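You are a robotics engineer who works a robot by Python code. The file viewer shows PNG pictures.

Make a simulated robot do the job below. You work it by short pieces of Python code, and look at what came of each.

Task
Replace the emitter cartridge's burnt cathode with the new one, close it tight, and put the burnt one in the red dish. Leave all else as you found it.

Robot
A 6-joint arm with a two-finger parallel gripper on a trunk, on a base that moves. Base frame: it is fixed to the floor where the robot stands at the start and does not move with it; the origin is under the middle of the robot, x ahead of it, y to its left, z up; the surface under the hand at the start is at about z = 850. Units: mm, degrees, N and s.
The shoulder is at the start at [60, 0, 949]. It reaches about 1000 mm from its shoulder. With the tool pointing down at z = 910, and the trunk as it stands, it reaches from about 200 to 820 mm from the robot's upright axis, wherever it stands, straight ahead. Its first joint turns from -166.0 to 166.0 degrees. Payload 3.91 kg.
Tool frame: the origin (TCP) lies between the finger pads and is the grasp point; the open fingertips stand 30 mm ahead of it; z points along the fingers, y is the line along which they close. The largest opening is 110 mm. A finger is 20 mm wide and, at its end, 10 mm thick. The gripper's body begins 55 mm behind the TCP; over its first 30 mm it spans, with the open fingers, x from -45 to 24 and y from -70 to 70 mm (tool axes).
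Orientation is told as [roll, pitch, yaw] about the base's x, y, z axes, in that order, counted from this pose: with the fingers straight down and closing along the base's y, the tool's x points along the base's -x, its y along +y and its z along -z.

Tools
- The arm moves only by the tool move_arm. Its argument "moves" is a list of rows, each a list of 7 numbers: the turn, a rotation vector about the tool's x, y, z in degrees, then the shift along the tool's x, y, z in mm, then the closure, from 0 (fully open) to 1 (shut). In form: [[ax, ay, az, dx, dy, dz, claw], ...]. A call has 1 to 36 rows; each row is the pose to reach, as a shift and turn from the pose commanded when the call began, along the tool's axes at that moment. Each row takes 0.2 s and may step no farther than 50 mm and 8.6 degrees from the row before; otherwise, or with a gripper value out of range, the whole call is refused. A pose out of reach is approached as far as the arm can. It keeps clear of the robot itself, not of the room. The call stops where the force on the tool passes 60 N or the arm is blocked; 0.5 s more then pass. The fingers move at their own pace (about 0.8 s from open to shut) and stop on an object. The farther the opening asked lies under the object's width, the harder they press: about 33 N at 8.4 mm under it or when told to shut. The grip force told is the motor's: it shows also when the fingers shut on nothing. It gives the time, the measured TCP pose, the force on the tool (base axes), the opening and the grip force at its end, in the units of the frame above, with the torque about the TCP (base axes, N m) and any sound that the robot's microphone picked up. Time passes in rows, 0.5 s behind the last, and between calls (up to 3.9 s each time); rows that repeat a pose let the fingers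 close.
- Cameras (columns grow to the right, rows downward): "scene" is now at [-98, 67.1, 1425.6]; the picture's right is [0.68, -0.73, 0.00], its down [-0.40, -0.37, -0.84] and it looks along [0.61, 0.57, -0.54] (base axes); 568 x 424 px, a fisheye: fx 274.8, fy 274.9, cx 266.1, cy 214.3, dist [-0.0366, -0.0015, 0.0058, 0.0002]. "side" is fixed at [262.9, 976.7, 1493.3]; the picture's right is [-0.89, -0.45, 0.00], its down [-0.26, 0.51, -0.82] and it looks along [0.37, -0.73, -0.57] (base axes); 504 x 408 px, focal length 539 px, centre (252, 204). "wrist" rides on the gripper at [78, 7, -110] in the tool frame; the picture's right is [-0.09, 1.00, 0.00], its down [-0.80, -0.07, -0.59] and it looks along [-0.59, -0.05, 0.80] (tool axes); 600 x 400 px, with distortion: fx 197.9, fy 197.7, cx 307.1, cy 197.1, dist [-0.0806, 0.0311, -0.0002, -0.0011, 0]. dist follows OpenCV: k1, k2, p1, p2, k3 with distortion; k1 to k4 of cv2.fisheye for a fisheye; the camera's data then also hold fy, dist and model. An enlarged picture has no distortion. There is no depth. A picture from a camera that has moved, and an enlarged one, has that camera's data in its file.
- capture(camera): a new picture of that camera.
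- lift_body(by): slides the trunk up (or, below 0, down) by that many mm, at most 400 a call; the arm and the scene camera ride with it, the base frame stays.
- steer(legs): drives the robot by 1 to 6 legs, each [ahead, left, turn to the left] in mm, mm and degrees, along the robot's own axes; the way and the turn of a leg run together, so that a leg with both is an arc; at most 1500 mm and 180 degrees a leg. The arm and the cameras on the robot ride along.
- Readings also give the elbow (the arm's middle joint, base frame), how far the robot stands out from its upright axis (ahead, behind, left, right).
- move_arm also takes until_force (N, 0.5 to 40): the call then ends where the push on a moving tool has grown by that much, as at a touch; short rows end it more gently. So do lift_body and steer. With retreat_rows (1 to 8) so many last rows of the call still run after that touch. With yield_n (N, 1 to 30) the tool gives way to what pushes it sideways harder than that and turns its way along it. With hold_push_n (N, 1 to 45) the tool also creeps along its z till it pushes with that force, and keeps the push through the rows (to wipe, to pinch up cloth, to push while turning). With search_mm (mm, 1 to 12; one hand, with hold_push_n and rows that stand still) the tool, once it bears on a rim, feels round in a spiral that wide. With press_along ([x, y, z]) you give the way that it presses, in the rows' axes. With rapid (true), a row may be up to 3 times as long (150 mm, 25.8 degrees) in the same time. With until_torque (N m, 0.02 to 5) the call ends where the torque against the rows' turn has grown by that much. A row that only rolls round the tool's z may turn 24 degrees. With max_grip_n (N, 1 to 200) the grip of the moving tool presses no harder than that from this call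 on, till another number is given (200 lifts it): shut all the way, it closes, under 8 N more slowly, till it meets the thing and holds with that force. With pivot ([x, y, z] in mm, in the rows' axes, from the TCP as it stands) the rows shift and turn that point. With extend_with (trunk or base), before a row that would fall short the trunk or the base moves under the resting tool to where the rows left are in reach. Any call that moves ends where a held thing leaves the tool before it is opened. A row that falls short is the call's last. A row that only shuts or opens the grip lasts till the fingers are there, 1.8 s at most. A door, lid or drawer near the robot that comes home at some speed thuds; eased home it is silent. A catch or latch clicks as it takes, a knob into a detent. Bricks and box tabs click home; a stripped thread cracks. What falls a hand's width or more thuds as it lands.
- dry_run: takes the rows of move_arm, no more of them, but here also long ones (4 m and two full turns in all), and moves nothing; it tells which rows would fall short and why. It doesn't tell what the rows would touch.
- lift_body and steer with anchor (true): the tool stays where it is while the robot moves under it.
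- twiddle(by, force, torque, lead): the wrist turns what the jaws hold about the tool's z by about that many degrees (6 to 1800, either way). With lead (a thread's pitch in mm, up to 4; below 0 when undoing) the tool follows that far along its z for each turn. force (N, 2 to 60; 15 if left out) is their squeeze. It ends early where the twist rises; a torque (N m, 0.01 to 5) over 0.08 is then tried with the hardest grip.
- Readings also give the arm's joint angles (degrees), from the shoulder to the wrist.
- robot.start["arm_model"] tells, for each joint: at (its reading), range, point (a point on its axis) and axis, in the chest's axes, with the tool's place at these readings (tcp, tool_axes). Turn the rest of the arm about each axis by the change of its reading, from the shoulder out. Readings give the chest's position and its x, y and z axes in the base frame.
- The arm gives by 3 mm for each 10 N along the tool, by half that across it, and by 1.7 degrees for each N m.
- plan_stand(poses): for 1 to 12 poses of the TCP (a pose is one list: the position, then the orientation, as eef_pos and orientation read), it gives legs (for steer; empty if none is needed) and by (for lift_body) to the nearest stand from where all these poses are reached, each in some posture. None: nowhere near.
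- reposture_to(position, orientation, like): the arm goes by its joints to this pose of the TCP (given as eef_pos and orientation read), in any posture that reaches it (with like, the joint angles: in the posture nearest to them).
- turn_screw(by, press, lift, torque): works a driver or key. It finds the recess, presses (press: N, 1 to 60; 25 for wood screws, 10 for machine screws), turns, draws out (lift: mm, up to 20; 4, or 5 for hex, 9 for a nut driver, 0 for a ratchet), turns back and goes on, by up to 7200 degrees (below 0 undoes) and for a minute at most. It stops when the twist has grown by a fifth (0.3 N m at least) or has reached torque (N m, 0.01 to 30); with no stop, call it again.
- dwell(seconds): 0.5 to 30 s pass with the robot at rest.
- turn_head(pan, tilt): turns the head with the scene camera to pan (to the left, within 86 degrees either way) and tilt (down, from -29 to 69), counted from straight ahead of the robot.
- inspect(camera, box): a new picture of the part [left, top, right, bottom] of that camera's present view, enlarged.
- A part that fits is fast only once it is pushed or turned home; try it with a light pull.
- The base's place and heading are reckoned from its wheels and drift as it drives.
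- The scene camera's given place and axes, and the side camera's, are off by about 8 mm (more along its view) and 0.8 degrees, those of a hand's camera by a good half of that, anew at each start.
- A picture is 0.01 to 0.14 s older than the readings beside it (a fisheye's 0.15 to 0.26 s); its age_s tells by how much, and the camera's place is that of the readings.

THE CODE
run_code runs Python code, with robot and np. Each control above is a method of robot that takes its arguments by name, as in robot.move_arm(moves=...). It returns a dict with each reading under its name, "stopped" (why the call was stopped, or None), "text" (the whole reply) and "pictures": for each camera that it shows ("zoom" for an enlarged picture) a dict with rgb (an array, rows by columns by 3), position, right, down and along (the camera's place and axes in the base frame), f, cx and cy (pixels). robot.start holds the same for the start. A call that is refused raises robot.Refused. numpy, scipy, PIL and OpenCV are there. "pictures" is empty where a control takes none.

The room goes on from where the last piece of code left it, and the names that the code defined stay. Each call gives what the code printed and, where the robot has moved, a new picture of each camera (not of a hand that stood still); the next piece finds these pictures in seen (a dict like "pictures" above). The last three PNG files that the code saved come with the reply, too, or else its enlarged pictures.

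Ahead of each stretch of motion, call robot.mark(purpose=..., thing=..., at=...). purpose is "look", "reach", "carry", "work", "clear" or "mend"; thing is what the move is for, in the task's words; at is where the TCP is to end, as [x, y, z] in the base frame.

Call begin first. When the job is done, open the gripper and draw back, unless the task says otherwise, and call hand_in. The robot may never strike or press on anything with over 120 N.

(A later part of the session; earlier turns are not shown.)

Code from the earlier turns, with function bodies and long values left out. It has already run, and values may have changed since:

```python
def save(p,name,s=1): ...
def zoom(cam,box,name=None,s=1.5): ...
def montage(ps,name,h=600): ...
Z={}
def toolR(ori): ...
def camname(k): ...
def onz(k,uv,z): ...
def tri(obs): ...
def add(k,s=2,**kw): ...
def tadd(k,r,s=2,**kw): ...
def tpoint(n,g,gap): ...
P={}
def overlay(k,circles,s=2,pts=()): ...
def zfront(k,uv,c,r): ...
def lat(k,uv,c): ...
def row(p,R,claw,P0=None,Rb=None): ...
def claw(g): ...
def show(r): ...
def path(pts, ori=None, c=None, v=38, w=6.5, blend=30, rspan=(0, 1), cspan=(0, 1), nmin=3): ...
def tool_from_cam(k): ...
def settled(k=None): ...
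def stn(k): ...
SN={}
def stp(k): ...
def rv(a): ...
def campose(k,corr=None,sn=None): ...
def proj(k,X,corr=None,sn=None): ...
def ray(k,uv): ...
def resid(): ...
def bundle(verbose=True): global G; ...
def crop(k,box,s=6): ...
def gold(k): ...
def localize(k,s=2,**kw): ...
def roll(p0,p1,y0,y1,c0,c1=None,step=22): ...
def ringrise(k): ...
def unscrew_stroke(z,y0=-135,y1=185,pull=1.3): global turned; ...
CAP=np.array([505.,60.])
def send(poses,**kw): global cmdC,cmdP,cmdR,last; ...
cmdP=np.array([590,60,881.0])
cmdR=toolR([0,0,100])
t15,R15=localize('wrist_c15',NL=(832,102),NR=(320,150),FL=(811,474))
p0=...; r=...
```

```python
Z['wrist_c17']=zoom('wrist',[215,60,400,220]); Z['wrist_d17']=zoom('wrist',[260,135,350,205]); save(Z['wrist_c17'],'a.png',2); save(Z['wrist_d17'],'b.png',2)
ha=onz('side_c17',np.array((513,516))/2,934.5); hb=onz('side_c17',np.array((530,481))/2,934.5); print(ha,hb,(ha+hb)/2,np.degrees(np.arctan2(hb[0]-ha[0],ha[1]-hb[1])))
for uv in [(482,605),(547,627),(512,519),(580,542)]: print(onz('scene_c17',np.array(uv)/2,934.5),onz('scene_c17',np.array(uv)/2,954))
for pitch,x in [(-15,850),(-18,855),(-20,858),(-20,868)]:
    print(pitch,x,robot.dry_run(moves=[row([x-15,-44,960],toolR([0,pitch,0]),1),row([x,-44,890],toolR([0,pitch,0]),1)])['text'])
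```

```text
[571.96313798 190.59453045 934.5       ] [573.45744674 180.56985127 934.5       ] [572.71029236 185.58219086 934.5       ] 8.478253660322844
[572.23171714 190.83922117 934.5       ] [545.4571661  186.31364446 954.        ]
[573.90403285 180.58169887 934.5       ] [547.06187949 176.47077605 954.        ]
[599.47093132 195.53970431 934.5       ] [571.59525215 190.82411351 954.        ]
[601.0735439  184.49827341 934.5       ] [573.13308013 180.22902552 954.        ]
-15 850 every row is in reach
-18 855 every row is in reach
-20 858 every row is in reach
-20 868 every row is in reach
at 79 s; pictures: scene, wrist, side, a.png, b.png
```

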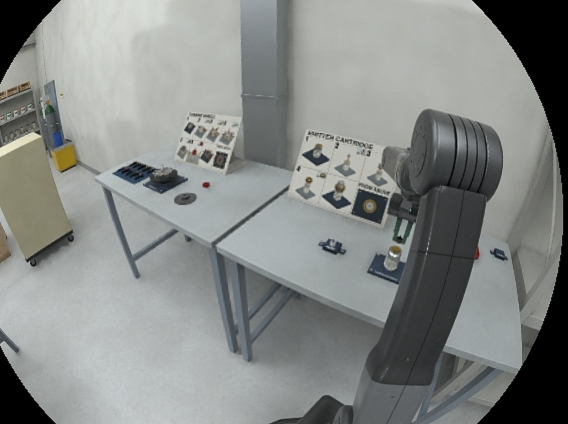

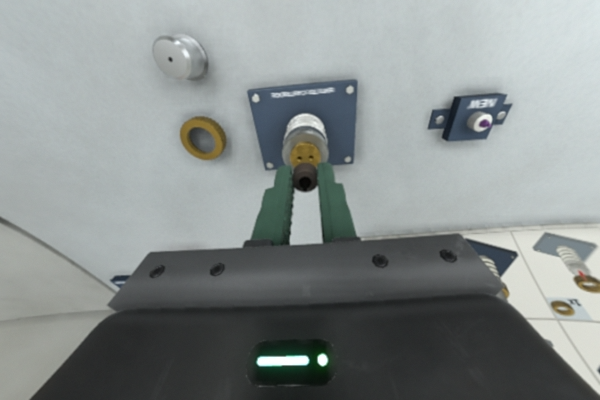

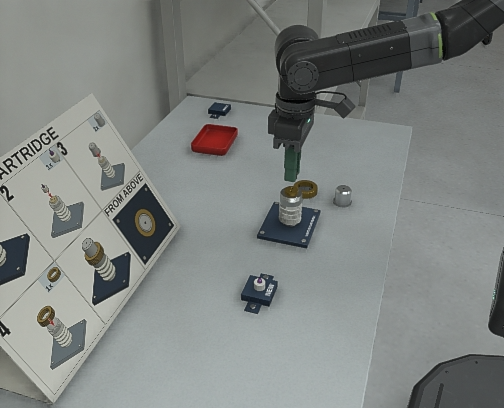

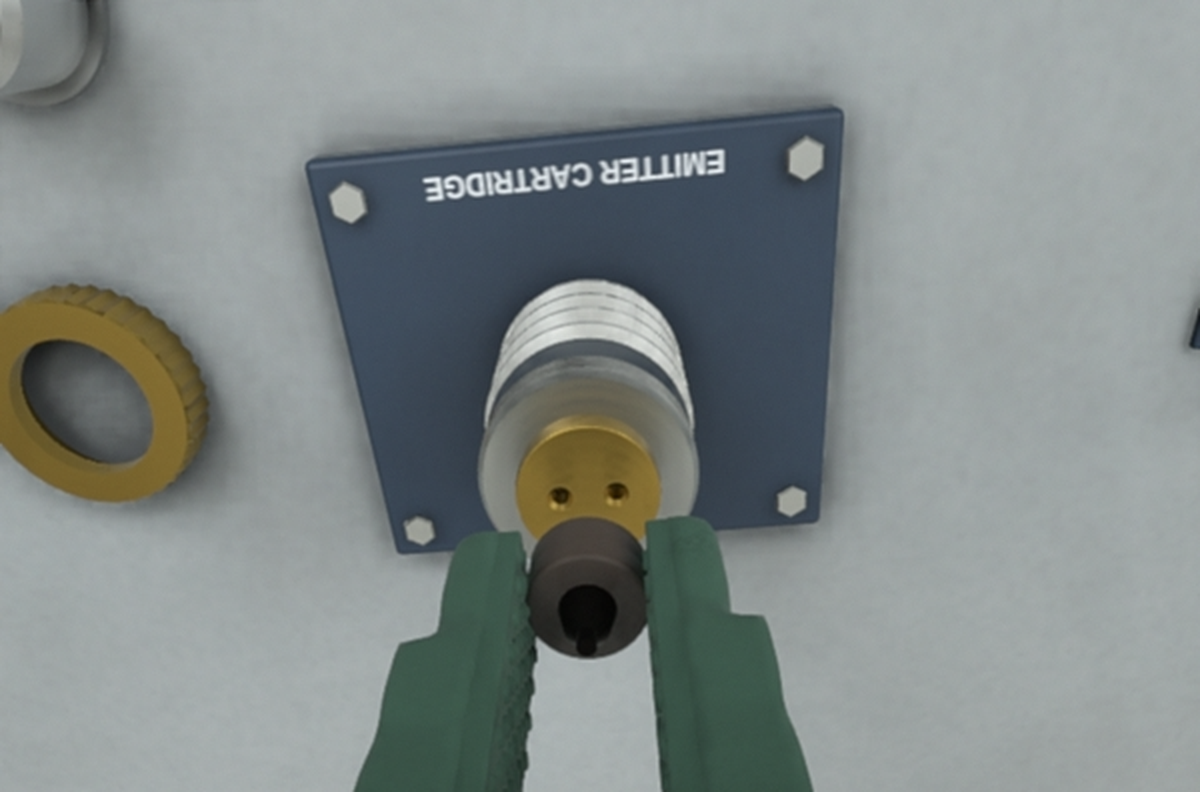

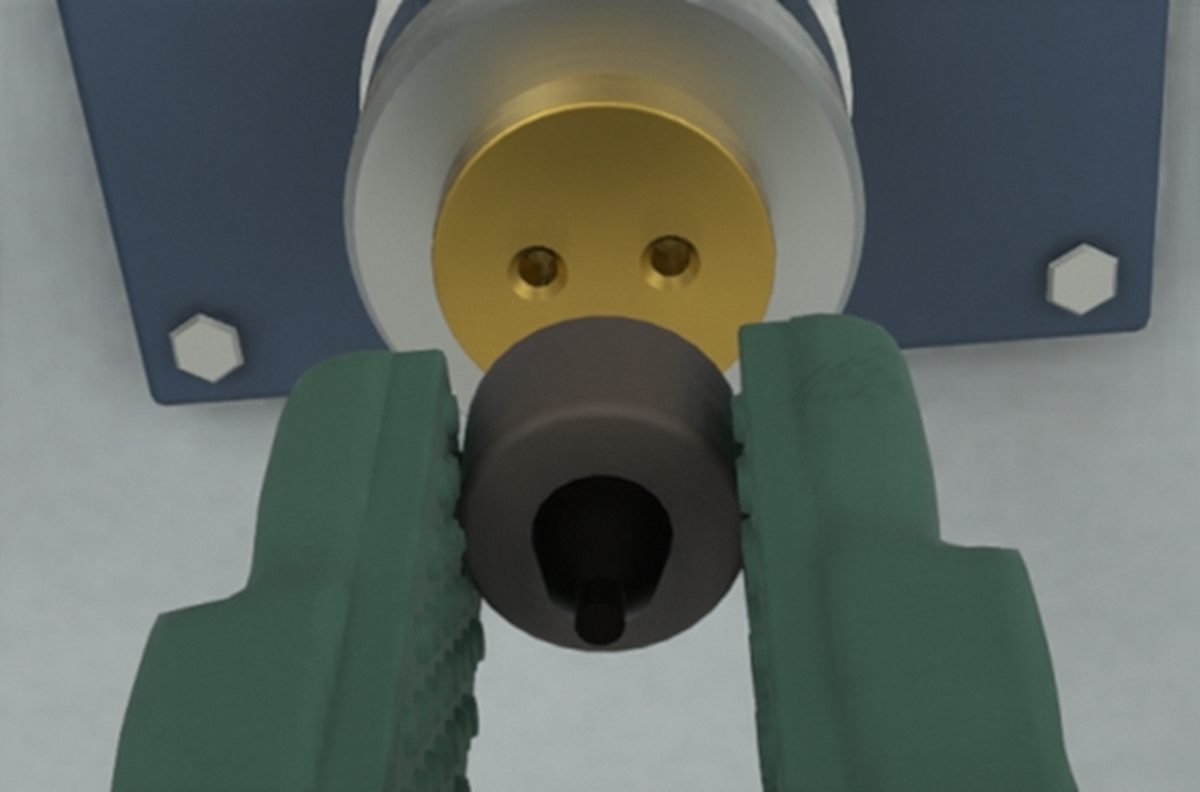

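```python
t17,R17=localize('wrist_c17',NL=(806,158.5),NR=(348.5,202.5),FR=(419,530.5),FL=(792,501.5))
ha=onz('wrist_d17',np.array((670.5,262))/2,934.5); hb=onz('wrist_d17',np.array((538,272))/2,934.5); print(ha,hb,(ha+hb)/2,np.degrees(np.arctan2(hb[0]-ha[0],ha[1]-hb[1])))
dc=np.mean([tri([('side_d',np.array(a)/2),('scene_f',np.array(b)/2)]) for a,b in [((197,592),(557,704)),((555,640),(563,812)),((690,410),(942,912)),((345,373),(905,792))]],0); print(dc)
D=np.array([dc[0]-17,dc[1]-1])
robot.mark(purpose='carry',thing="burnt cathode",at=[float(D[0]),float(D[1]),890])
poses=path([[D[0]-30,D[1]+8,985],[*D,899]],[0,-19,4],blend=[90],v=42,rspan=(0.1,0.85))
dr=robot.dry_run(moves=[[float(v) for v in row(*p)] for p in poses]); print(dr['text'])
if dr['text'].startswith('every'):
    r=send(poses); show(r)
    p0=cmdP.copy()
    r=send([(p0-[0,0,dz],cmdR,1.0) for dz in np.arange(2,17,1.5)],until_force=2.5); show(r); print(cmdP,settled())
    Z['side_d18']=zoom('side',[180,95,260,165]); save(Z['side_d18'],'a.png',2)
```

```text
loc wrist_c17 tool [572.93 185.73 994.4 ] ori [ 0.01 -0.16  8.62] tips [573.02 185.75 964.4 ] noise [-0.    0.02  0.05 -1.24  0.05  0.15] maxres 1.24
[571.92189507 190.66468705 934.5       ] [573.42082627 180.376438   934.5       ] [572.67136067 185.52056253 934.5       ] 8.289300816088902
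[875.50994113 -43.77258994 869.52888223]
every row is in reach
{'stopped': None, 'time_s': 83.3, 'eef_pos': [859.7, -45.2, 902.8], 'orientation': [-0.3, -18.8, 4.0], 'wrist_force': [0.3, 0.2, -1.0], 'moment': [0.01, 0.04, 0.04], 'finger_gap': 17.7, 'gripper_force': 19.2, 'joint angles': [-1.3, 66.4, 0.0, 26.7, 0.8, 68.0, -3.0], 'chest position': [2.5, -0.7, 948.6]}
{'stopped': "stopped in row 10: the force on the tool changed by as much as was asked; the commanded pose now lies on the row's line, as far along as the tool got", 'time_s': 85.8, 'eef_pos': [861.4, -44.8, 890.7], 'orientation': [-0.3, -18.9, 4.0], 'wrist_force': [-0.2, -1.1, -0.8], 'moment': [0.02, -0.01, -0.02], 'finger_gap': 17.7, 'gripper_force': 19.7, 'joint angles': [-1.3, 66.8, 0.0, 27.5, 0.8, 66.7, -3.0], 'chest position': [2.5, -0.7, 948.6]}
[858.50994113 -44.77258994 888.79258866] {'eef_pos': array([859.26266501, -42.37101057, 888.48517732]), 'orientation': array([ -0.16573866, -18.87597991,   4.04955515]), 'finger_gap': 17.7}
at 86 s; pictures: scene, wrist, side, a.png
```

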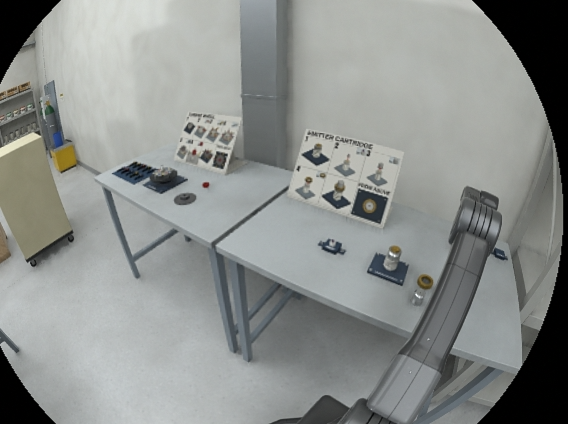

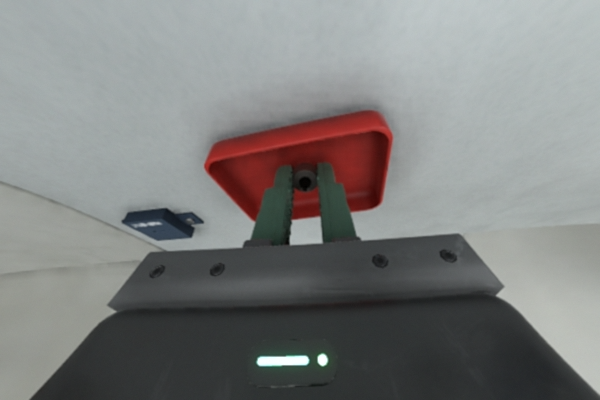

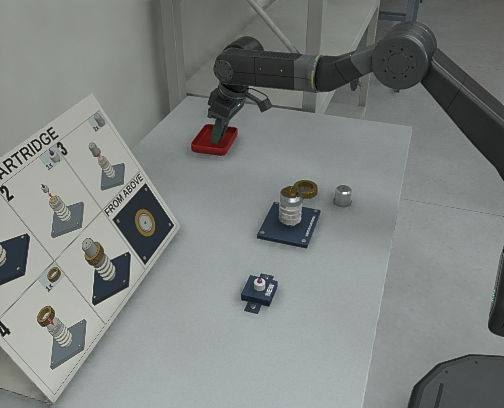

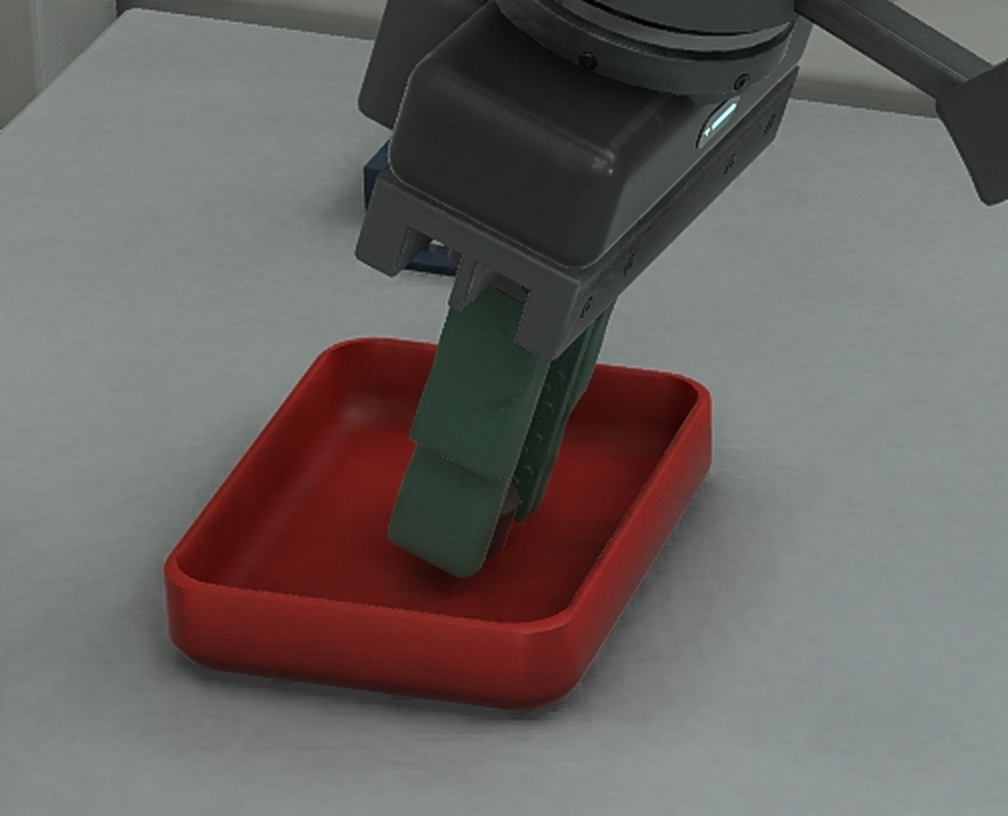

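```python
robot.mark(purpose='clear',thing="burnt cathode",at=[835,-44,960])
r=send([(cmdP,cmdR,claw(36))]); show(r)
NT=(P['nNL']+P['nNR']+P['nFL']+P['nFR'])/4; print(NT,P['tip'])
robot.mark(purpose='reach',thing="new cathode",at=[542.8,383.8,895.5])
pn=np.array([542.4,383.6,895.0])
r=send(path([[822,-40,1000],[pn[0],pn[1],1000],pn],[0.1,-0.1,8.6],claw(36),blend=[70,65],v=46,rspan=(0.08,0.6))); show(r)
Z['side_d19']=zoom('side',[180,95,260,165]); Z['side_n19']=zoom('side',[225,250,295,320]); montage([Z['side_d19'],Z['side_n19']],'a.png',700)
Z['wrist_n19']=zoom('wrist',[235,115,380,225]); save(Z['wrist_n19'],'b.png',2); print(cmdP,settled('wrist_n19'))
```

```text
{'stopped': None, 'time_s': 86.5, 'eef_pos': [861.0, -44.8, 890.7], 'orientation': [-0.3, -18.8, 4.0], 'wrist_force': [0.3, -0.6, -0.8], 'moment': [-0.03, 0.05, 0.0], 'finger_gap': 35.4, 'gripper_force': 0.1, 'joint angles': [-1.3, 66.8, 0.0, 27.6, 0.8, 66.7, -3.0], 'chest position': [2.5, -0.7, 948.6]}
[542.87064144 383.76484741 862.13348821] [542.87083372 383.77568933 885.33123604]
{'stopped': None, 'time_s': 92.0, 'eef_pos': [542.8, 383.3, 895.5], 'orientation': [0.0, 0.0, 8.6], 'wrist_force': [-0.1, 0.3, 0.3], 'moment': [0.02, 0.0, -0.04], 'finger_gap': 35.4, 'gripper_force': 0.1, 'joint angles': [-44.4, 48.6, 0.0, 61.4, -0.1, 69.9, 35.9], 'chest position': [1.2, 1.4, 950.4]}
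[542.4 383.6 895. ] {'eef_pos': array([541.9252099 , 383.59874374, 894.33068263]), 'orientation': array([-0.04664785, -0.09351406,  8.4656825 ]), 'finger_gap': 35.4}
at 92 s; pictures: scene, wrist, side, a.png, b.png
```

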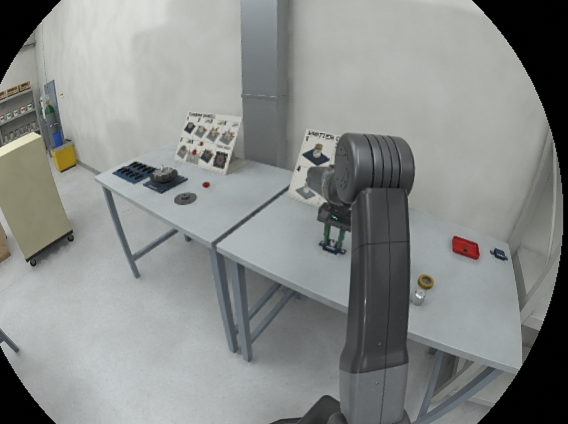

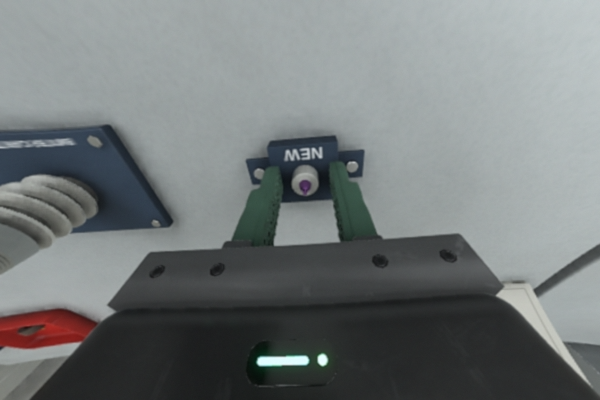

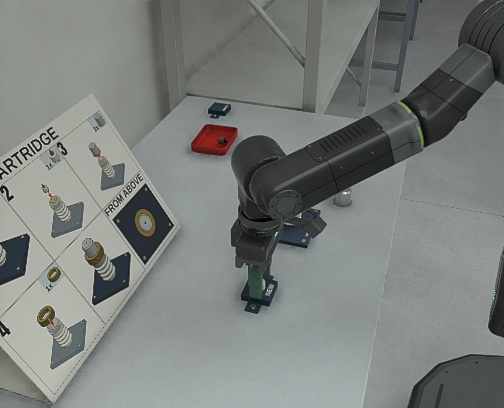

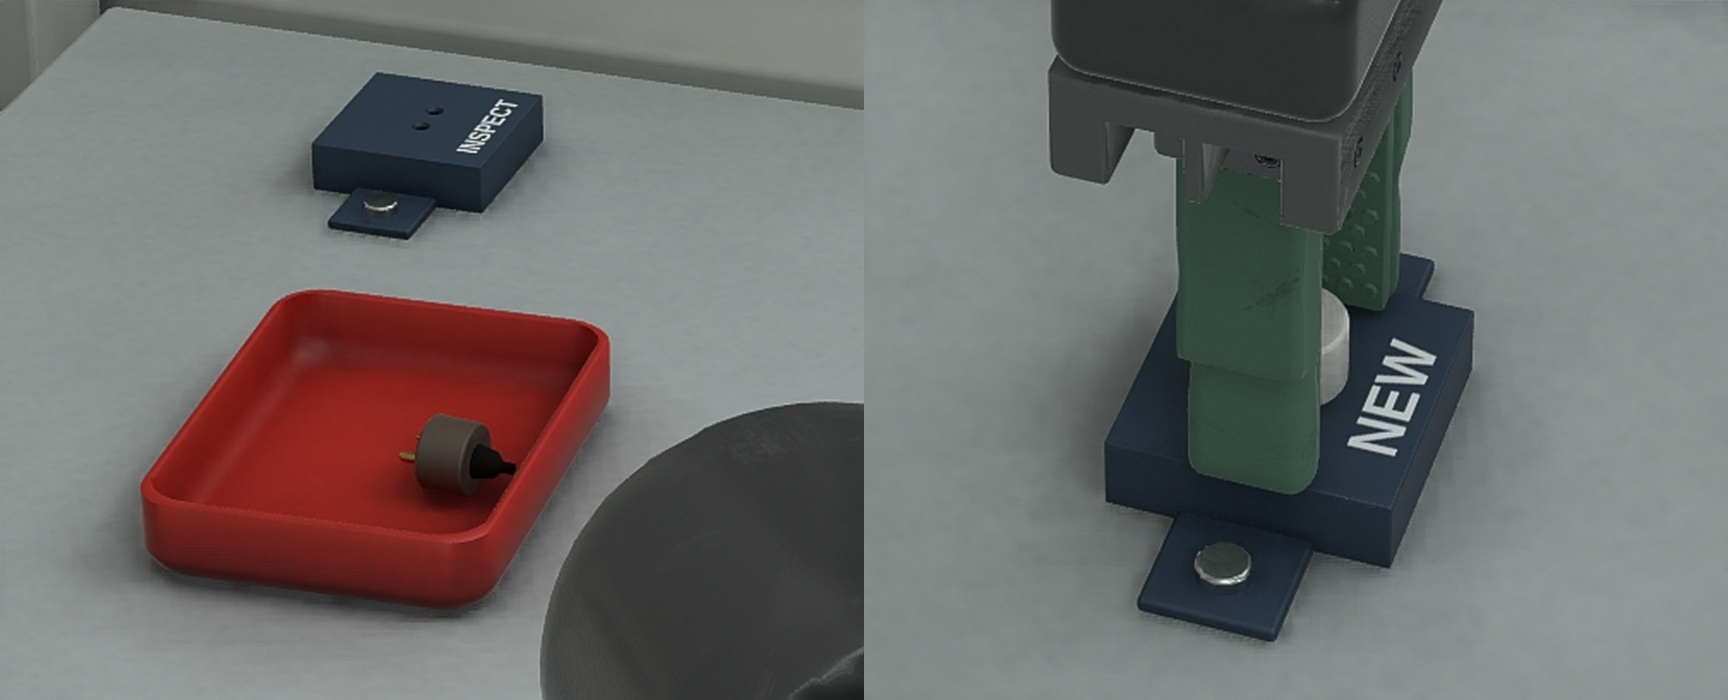

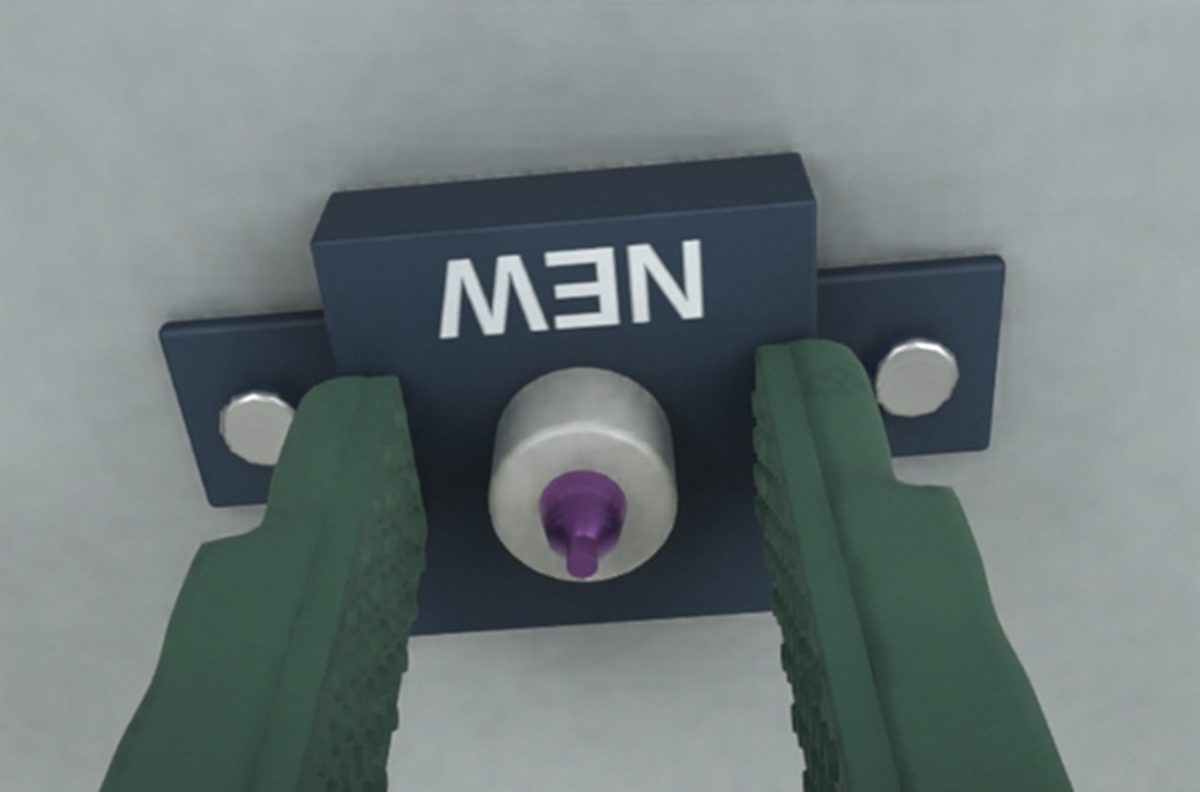

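```python
t19,R19=localize('wrist_n19',nNL=(816,201),nNR=(311,243),sL=(917,378),tip=(582,564))
r=send([(cmdP,cmdR,1.0)],max_grip_n=22); show(r)
Z['wrist_d20']=zoom('wrist',[260,135,350,205])
if 16<r['finger_gap']<21:
    robot.mark(purpose='carry',thing="new cathode",at=[572.6,185.6,967])
    p0=cmdP.copy()
    r=send([(p0+[0,0,dz],cmdR,1.0) for dz in (1,2.5,4.5,7,10,14,18,23,27)],until_force=20); show(r)
    Z['wrist_d21']=zoom('wrist',[260,135,350,205]); save(Z['wrist_d21'],'b.png',2)
    Z['scene_n21']=zoom('scene',[312,215,357,260]); save(Z['scene_n21'],'c.png',2)
```

```text
loc wrist_n19 tool [542.01 383.76 893.66] ori [-0.09 -0.12  8.5 ] tips [542.08 383.73 863.66] noise [-0.03 -0.04  0.03  0.09  0.16 -0.67] maxres 1.89
{'stopped': None, 'time_s': 93.4, 'eef_pos': [543.0, 383.5, 895.6], 'orientation': [-0.4, 0.3, 8.6], 'wrist_force': [-0.2, -0.1, 0.1], 'moment': [0.03, 0.01, -0.02], 'finger_gap': 17.5, 'gripper_force': 19.6, 'joint angles': [-44.5, 48.8, 0.0, 61.0, -0.1, 70.5, 36.0], 'chest position': [1.2, 1.4, 950.4]}
{'stopped': None, 'time_s': 95.6, 'eef_pos': [541.7, 381.7, 922.2], 'orientation': [-0.4, 0.3, 8.6], 'wrist_force': [-0.5, 0.3, -0.4], 'moment': [0.02, 0.04, -0.01], 'finger_gap': 17.5, 'gripper_force': 19.4, 'joint angles': [-44.5, 47.1, 0.0, 59.5, -0.1, 73.6, 36.0], 'chest position': [1.1, 1.4, 950.4]}
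at 96 s; pictures: scene, wrist, side, b.png, c.png
```

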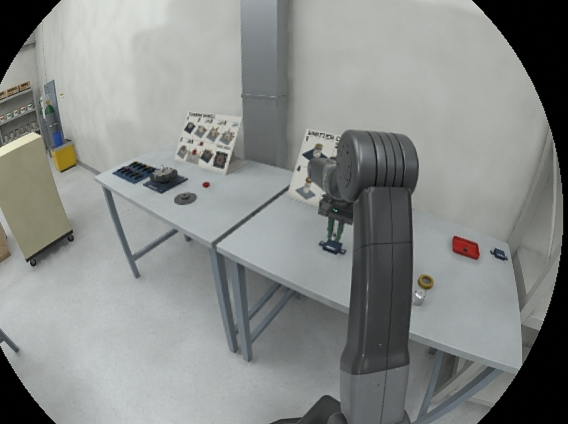

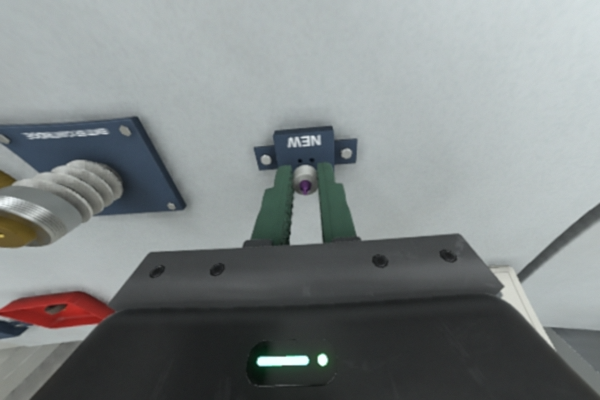

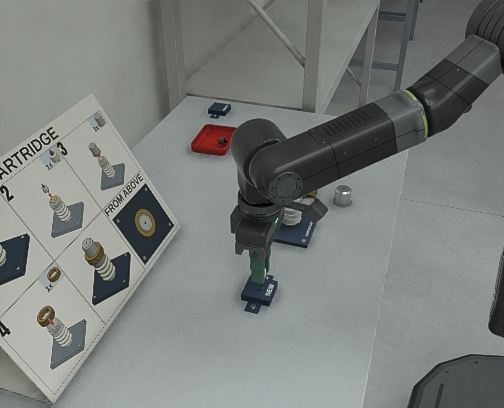

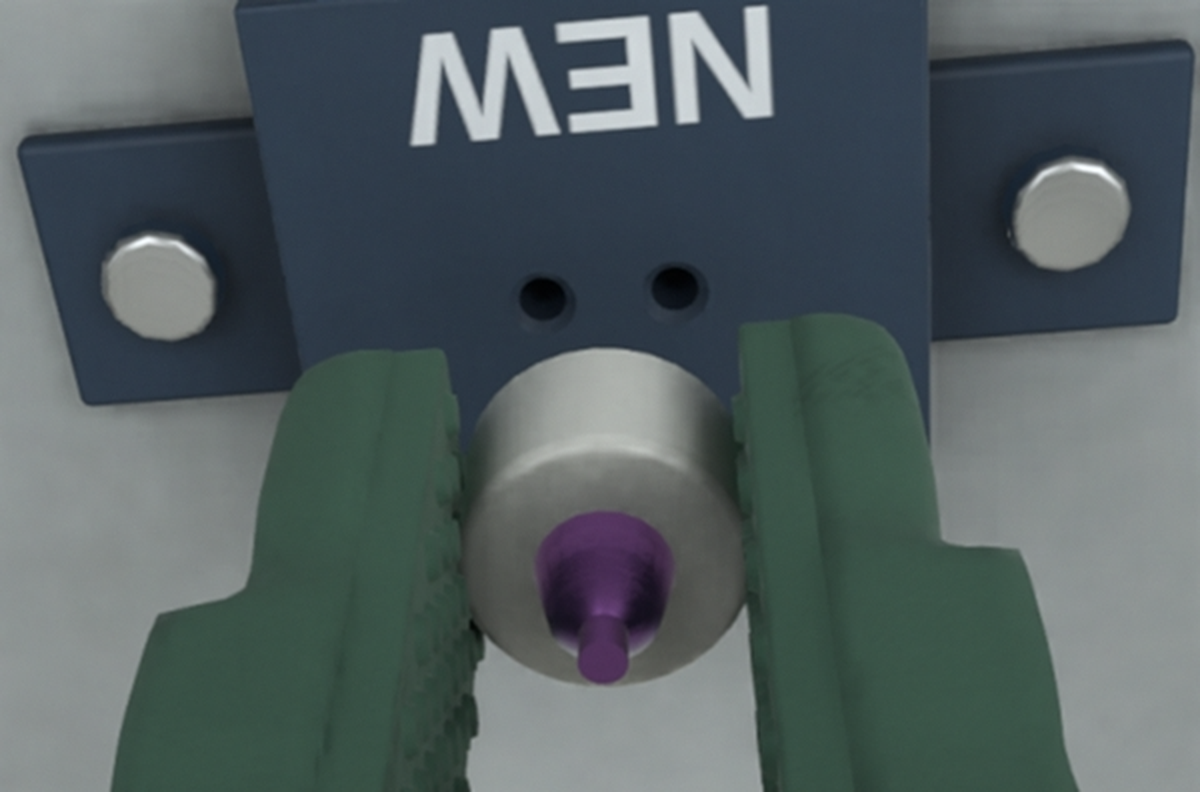

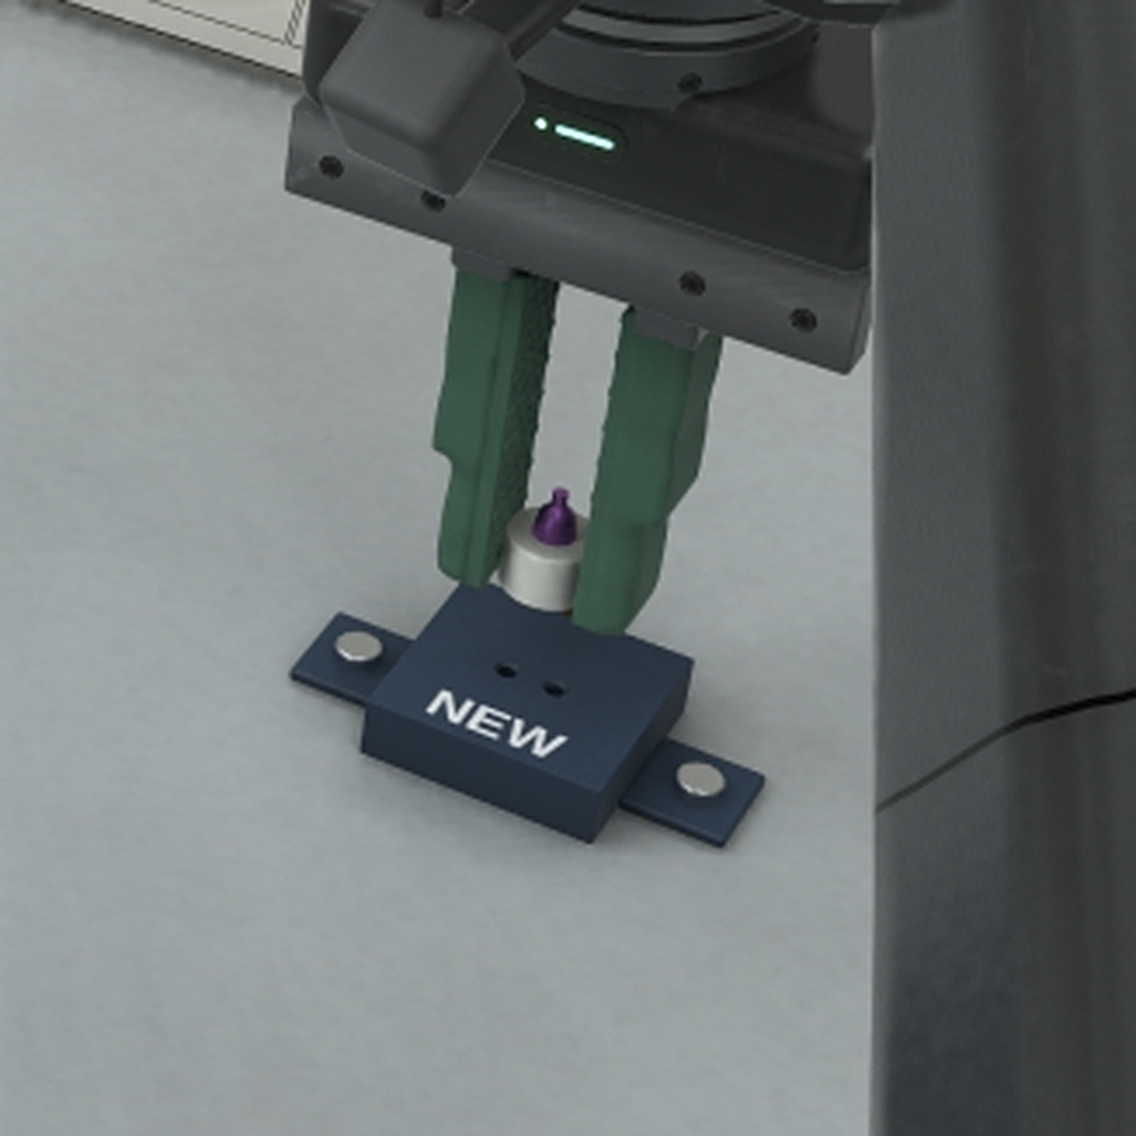

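```python
def toolpose(k):
    t,o=tool_from_cam(k); e=SN.get(('wrist',stn(k)),np.zeros(6)); return t+e[3:],rv(e[:3])@toolR(o)
def intool(k,uv,z,s=2):
    t,R=toolpose(k); o,d=ray(k,np.array(uv)/s); o=R.T@(o-t); d=R.T@d; return o+d*(z-o[2])/d[2]
print('burnt',intool('wrist_d17',(599.5,621),10.45),'expected',R15.T@(np.array([572.7,185.6,957.7])-t15))
for z in (8.4,9.0): print('new',intool('wrist_d21',(603,660),z),intool('wrist_n19',(582,564),z))
print('expected',R19.T@(P['tip']-t19))
t21,R21=localize('wrist_d21',sL=(1071,215),sR=(159,287))
ha=onz('wrist_d21',np.array((676,293))/2,862.13); hb=onz('wrist_d21',np.array((543.5,303))/2,862.13); print(ha,hb,(ha+hb)/2,np.degrees(np.arctan2(hb[0]-ha[0],ha[1]-hb[1])))
montage([Z['wrist_d20'],Z['wrist_d21']],'c.png',600)
ph=np.array([571.3,185.4,977.0])
r=send(path([[cmdP[0]+4,cmdP[1]-25,1005],[ph[0],ph[1],1012],ph],[0.1,0.1,8.6],blend=[60,30])); show(r)
Z['wrist_c22']=zoom('wrist',[215,60,400,220]); Z['wrist_d22']=zoom('wrist',[260,135,350,205]); save(Z['wrist_c22'],'a.png',2); save(Z['wrist_d22'],'b.png',2)
Z['scene_c22']=zoom('scene',[375,222,420,267]); Z['side_c22']=zoom('side',[255,150,325,215]); montage([Z['scene_c22'],Z['side_c22']],'c.png',852); print(cmdP,settled('wrist_c22'))
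```

```text
burnt [ 0.54317935 -0.1701785  10.45      ] expected [ 0.31814447 -0.48517547 10.45630988]
new [-0.9004095  -0.08046392  8.4       ] [-0.80494635 -0.19967338  8.4       ]
new [-1.32010125 -0.1228681   9.        ] [-1.22409581 -0.24273754  9.        ]
expected [-0.83328054 -0.09958281  8.33440269]
loc wrist_d21 tool [541.66 383.99 920.67] ori [-0.33  0.13  8.5 ] tips [541.62 383.81 890.67] noise [-0.03 -0.    0.08 -0.22  0.29 -0.49] maxres 1.05
[542.36244205 389.088882   862.13      ] [543.87718968 378.79565441 862.13      ] [543.11981587 383.9422682  862.13      ] 8.371539946639754
{'stopped': None, 'time_s': 98.2, 'eef_pos': [573.5, 184.6, 978.4], 'orientation': [-0.4, 0.3, 8.5], 'wrist_force': [-1.4, 0.5, -0.9], 'moment': [-0.03, 0.01, -0.01], 'finger_gap': 17.5, 'gripper_force': 18.7, 'joint angles': [-26.7, 35.4, 0.0, 70.2, -0.2, 74.7, 18.2], 'chest position': [2.1, -0.2, 948.7]}
[571.3 185.4 977. ] {'eef_pos': array([572.72824209, 185.75695848, 977.22675056]), 'orientation': array([-0.32280352,  0.15595089,  8.43322666]), 'finger_gap': 17.5}
at 98 s; pictures: scene, wrist, side, a.png, b.png, c.png
```

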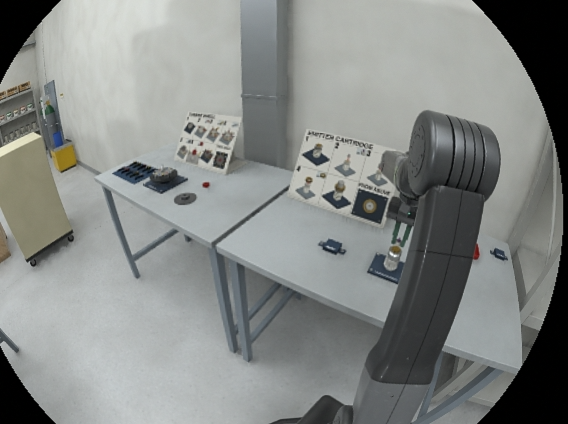

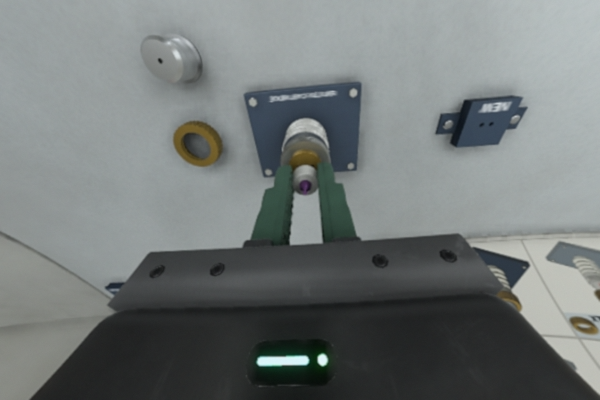

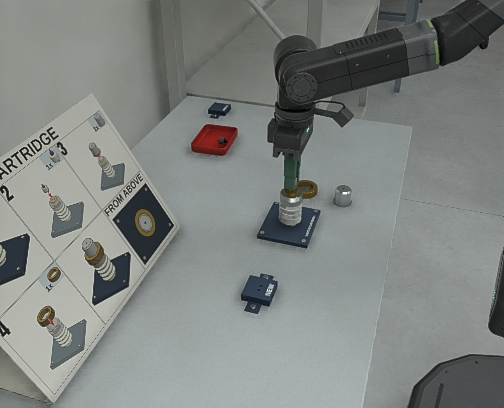

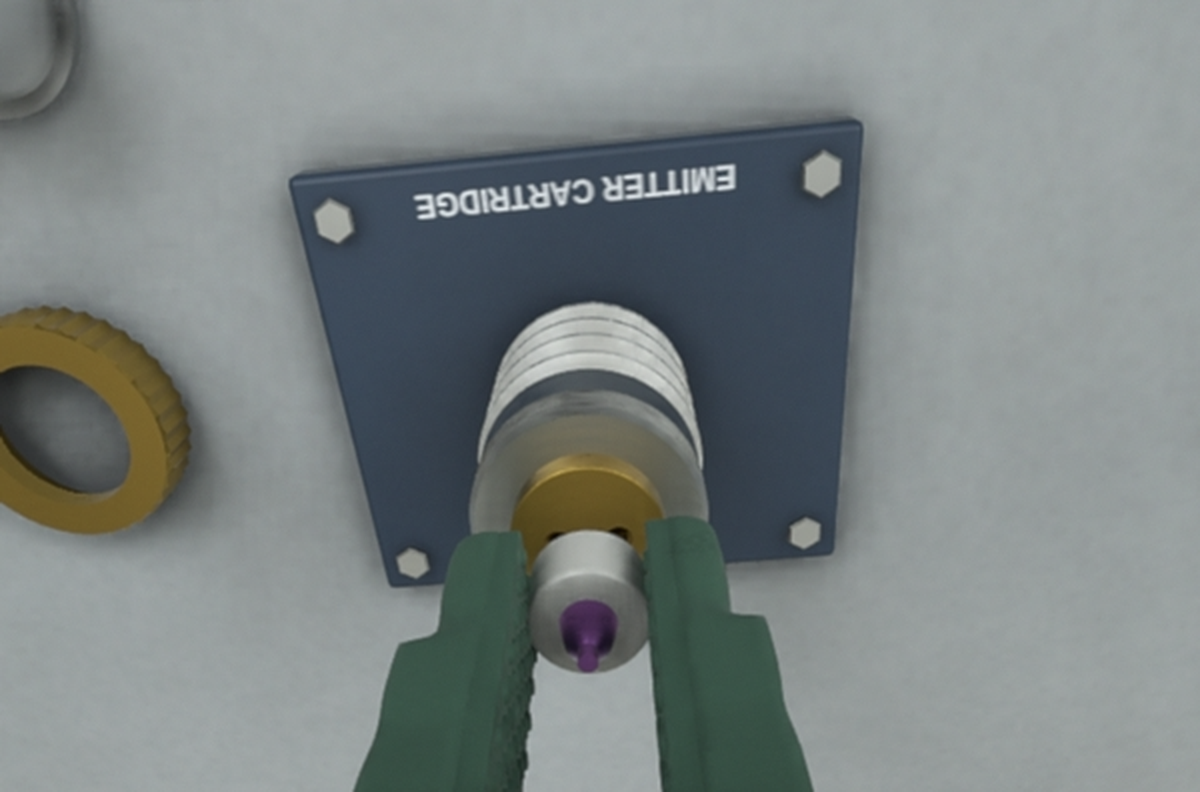

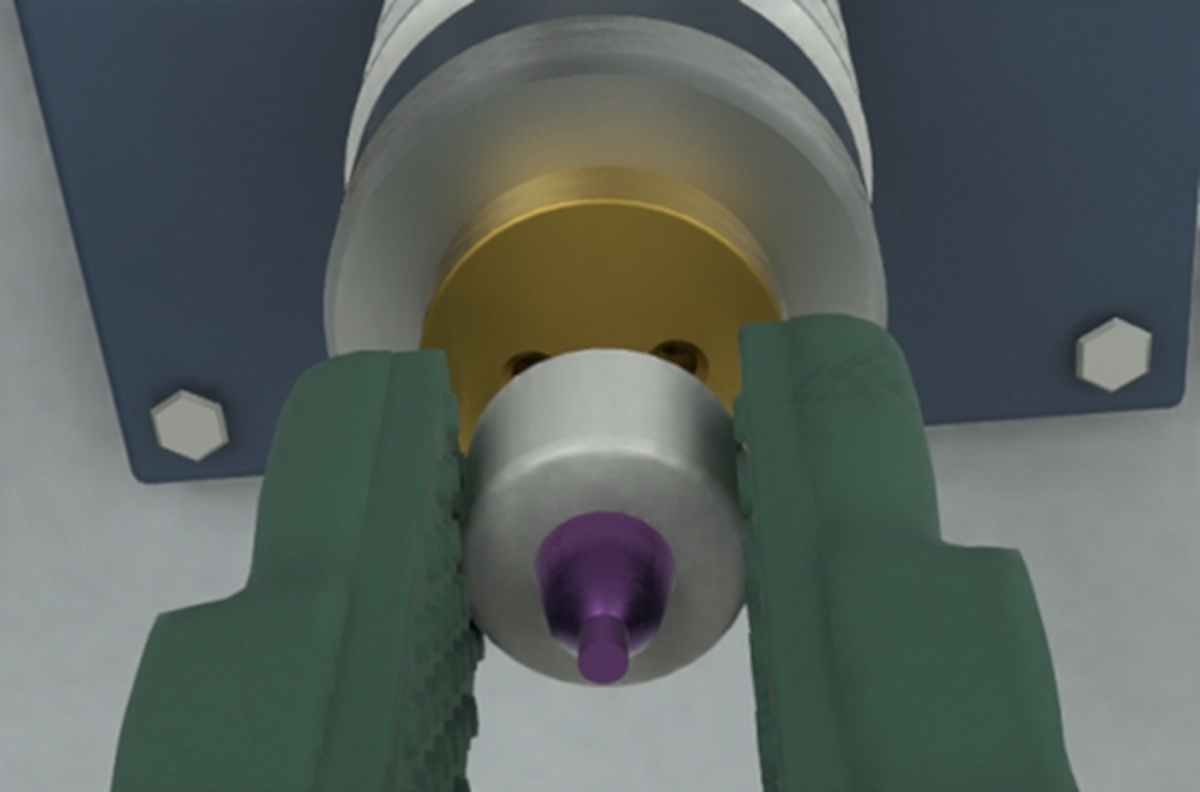

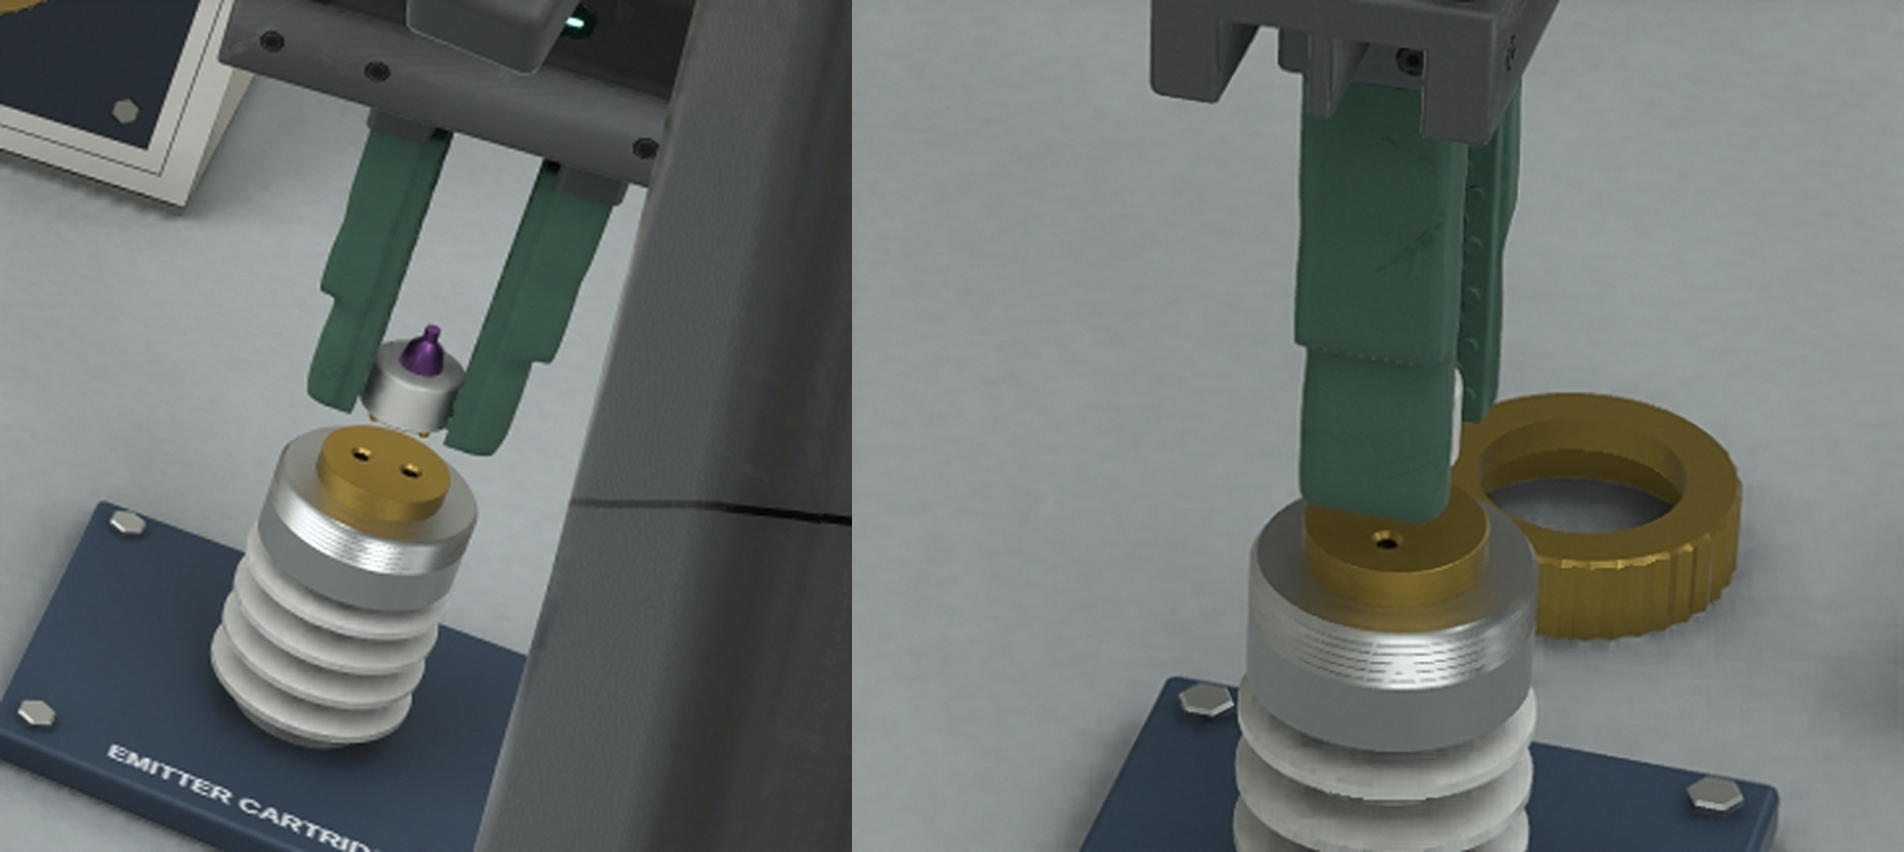

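```python
P['hA']=np.array([571.92,190.66,934.5]); P['hB']=np.array([573.42,180.38,934.5])
t22,R22=localize('wrist_c22',NL=(823,174),NR=(334.5,221),FR=(413,563.5),FL=(805.5,533.5))
pin=np.array([-0.87,-0.1,39.0]); print('pins mid',t22+R22@pin,'socket',(P['hA']+P['hB'])/2)
S=(P['hA']+P['hB'])/2
cs=[(*P['hA'],4.5),(*P['hB'],4.5),(*S,26.6)]
montage([overlay('wrist_d22',cs)[100:500,350:850],overlay('wrist_d17',cs)[50:450,350:850]],'a.png',800)
print(robot.capture(camera='scene')['pictures']['scene']['position'])
```

```text
loc wrist_c22 tool [572.77 185.89 977.43] ori [-0.32  0.15  8.47] tips [572.72 185.71 947.43] noise [-0.   -0.    0.04  0.05  0.13  0.2 ] maxres 0.53
pins mid [573.58002502 185.68767543 938.42490767] socket [572.67 185.52 934.5 ]
[ -96.8   67.9 1425.7]
at 98 s; pictures: a.png
```

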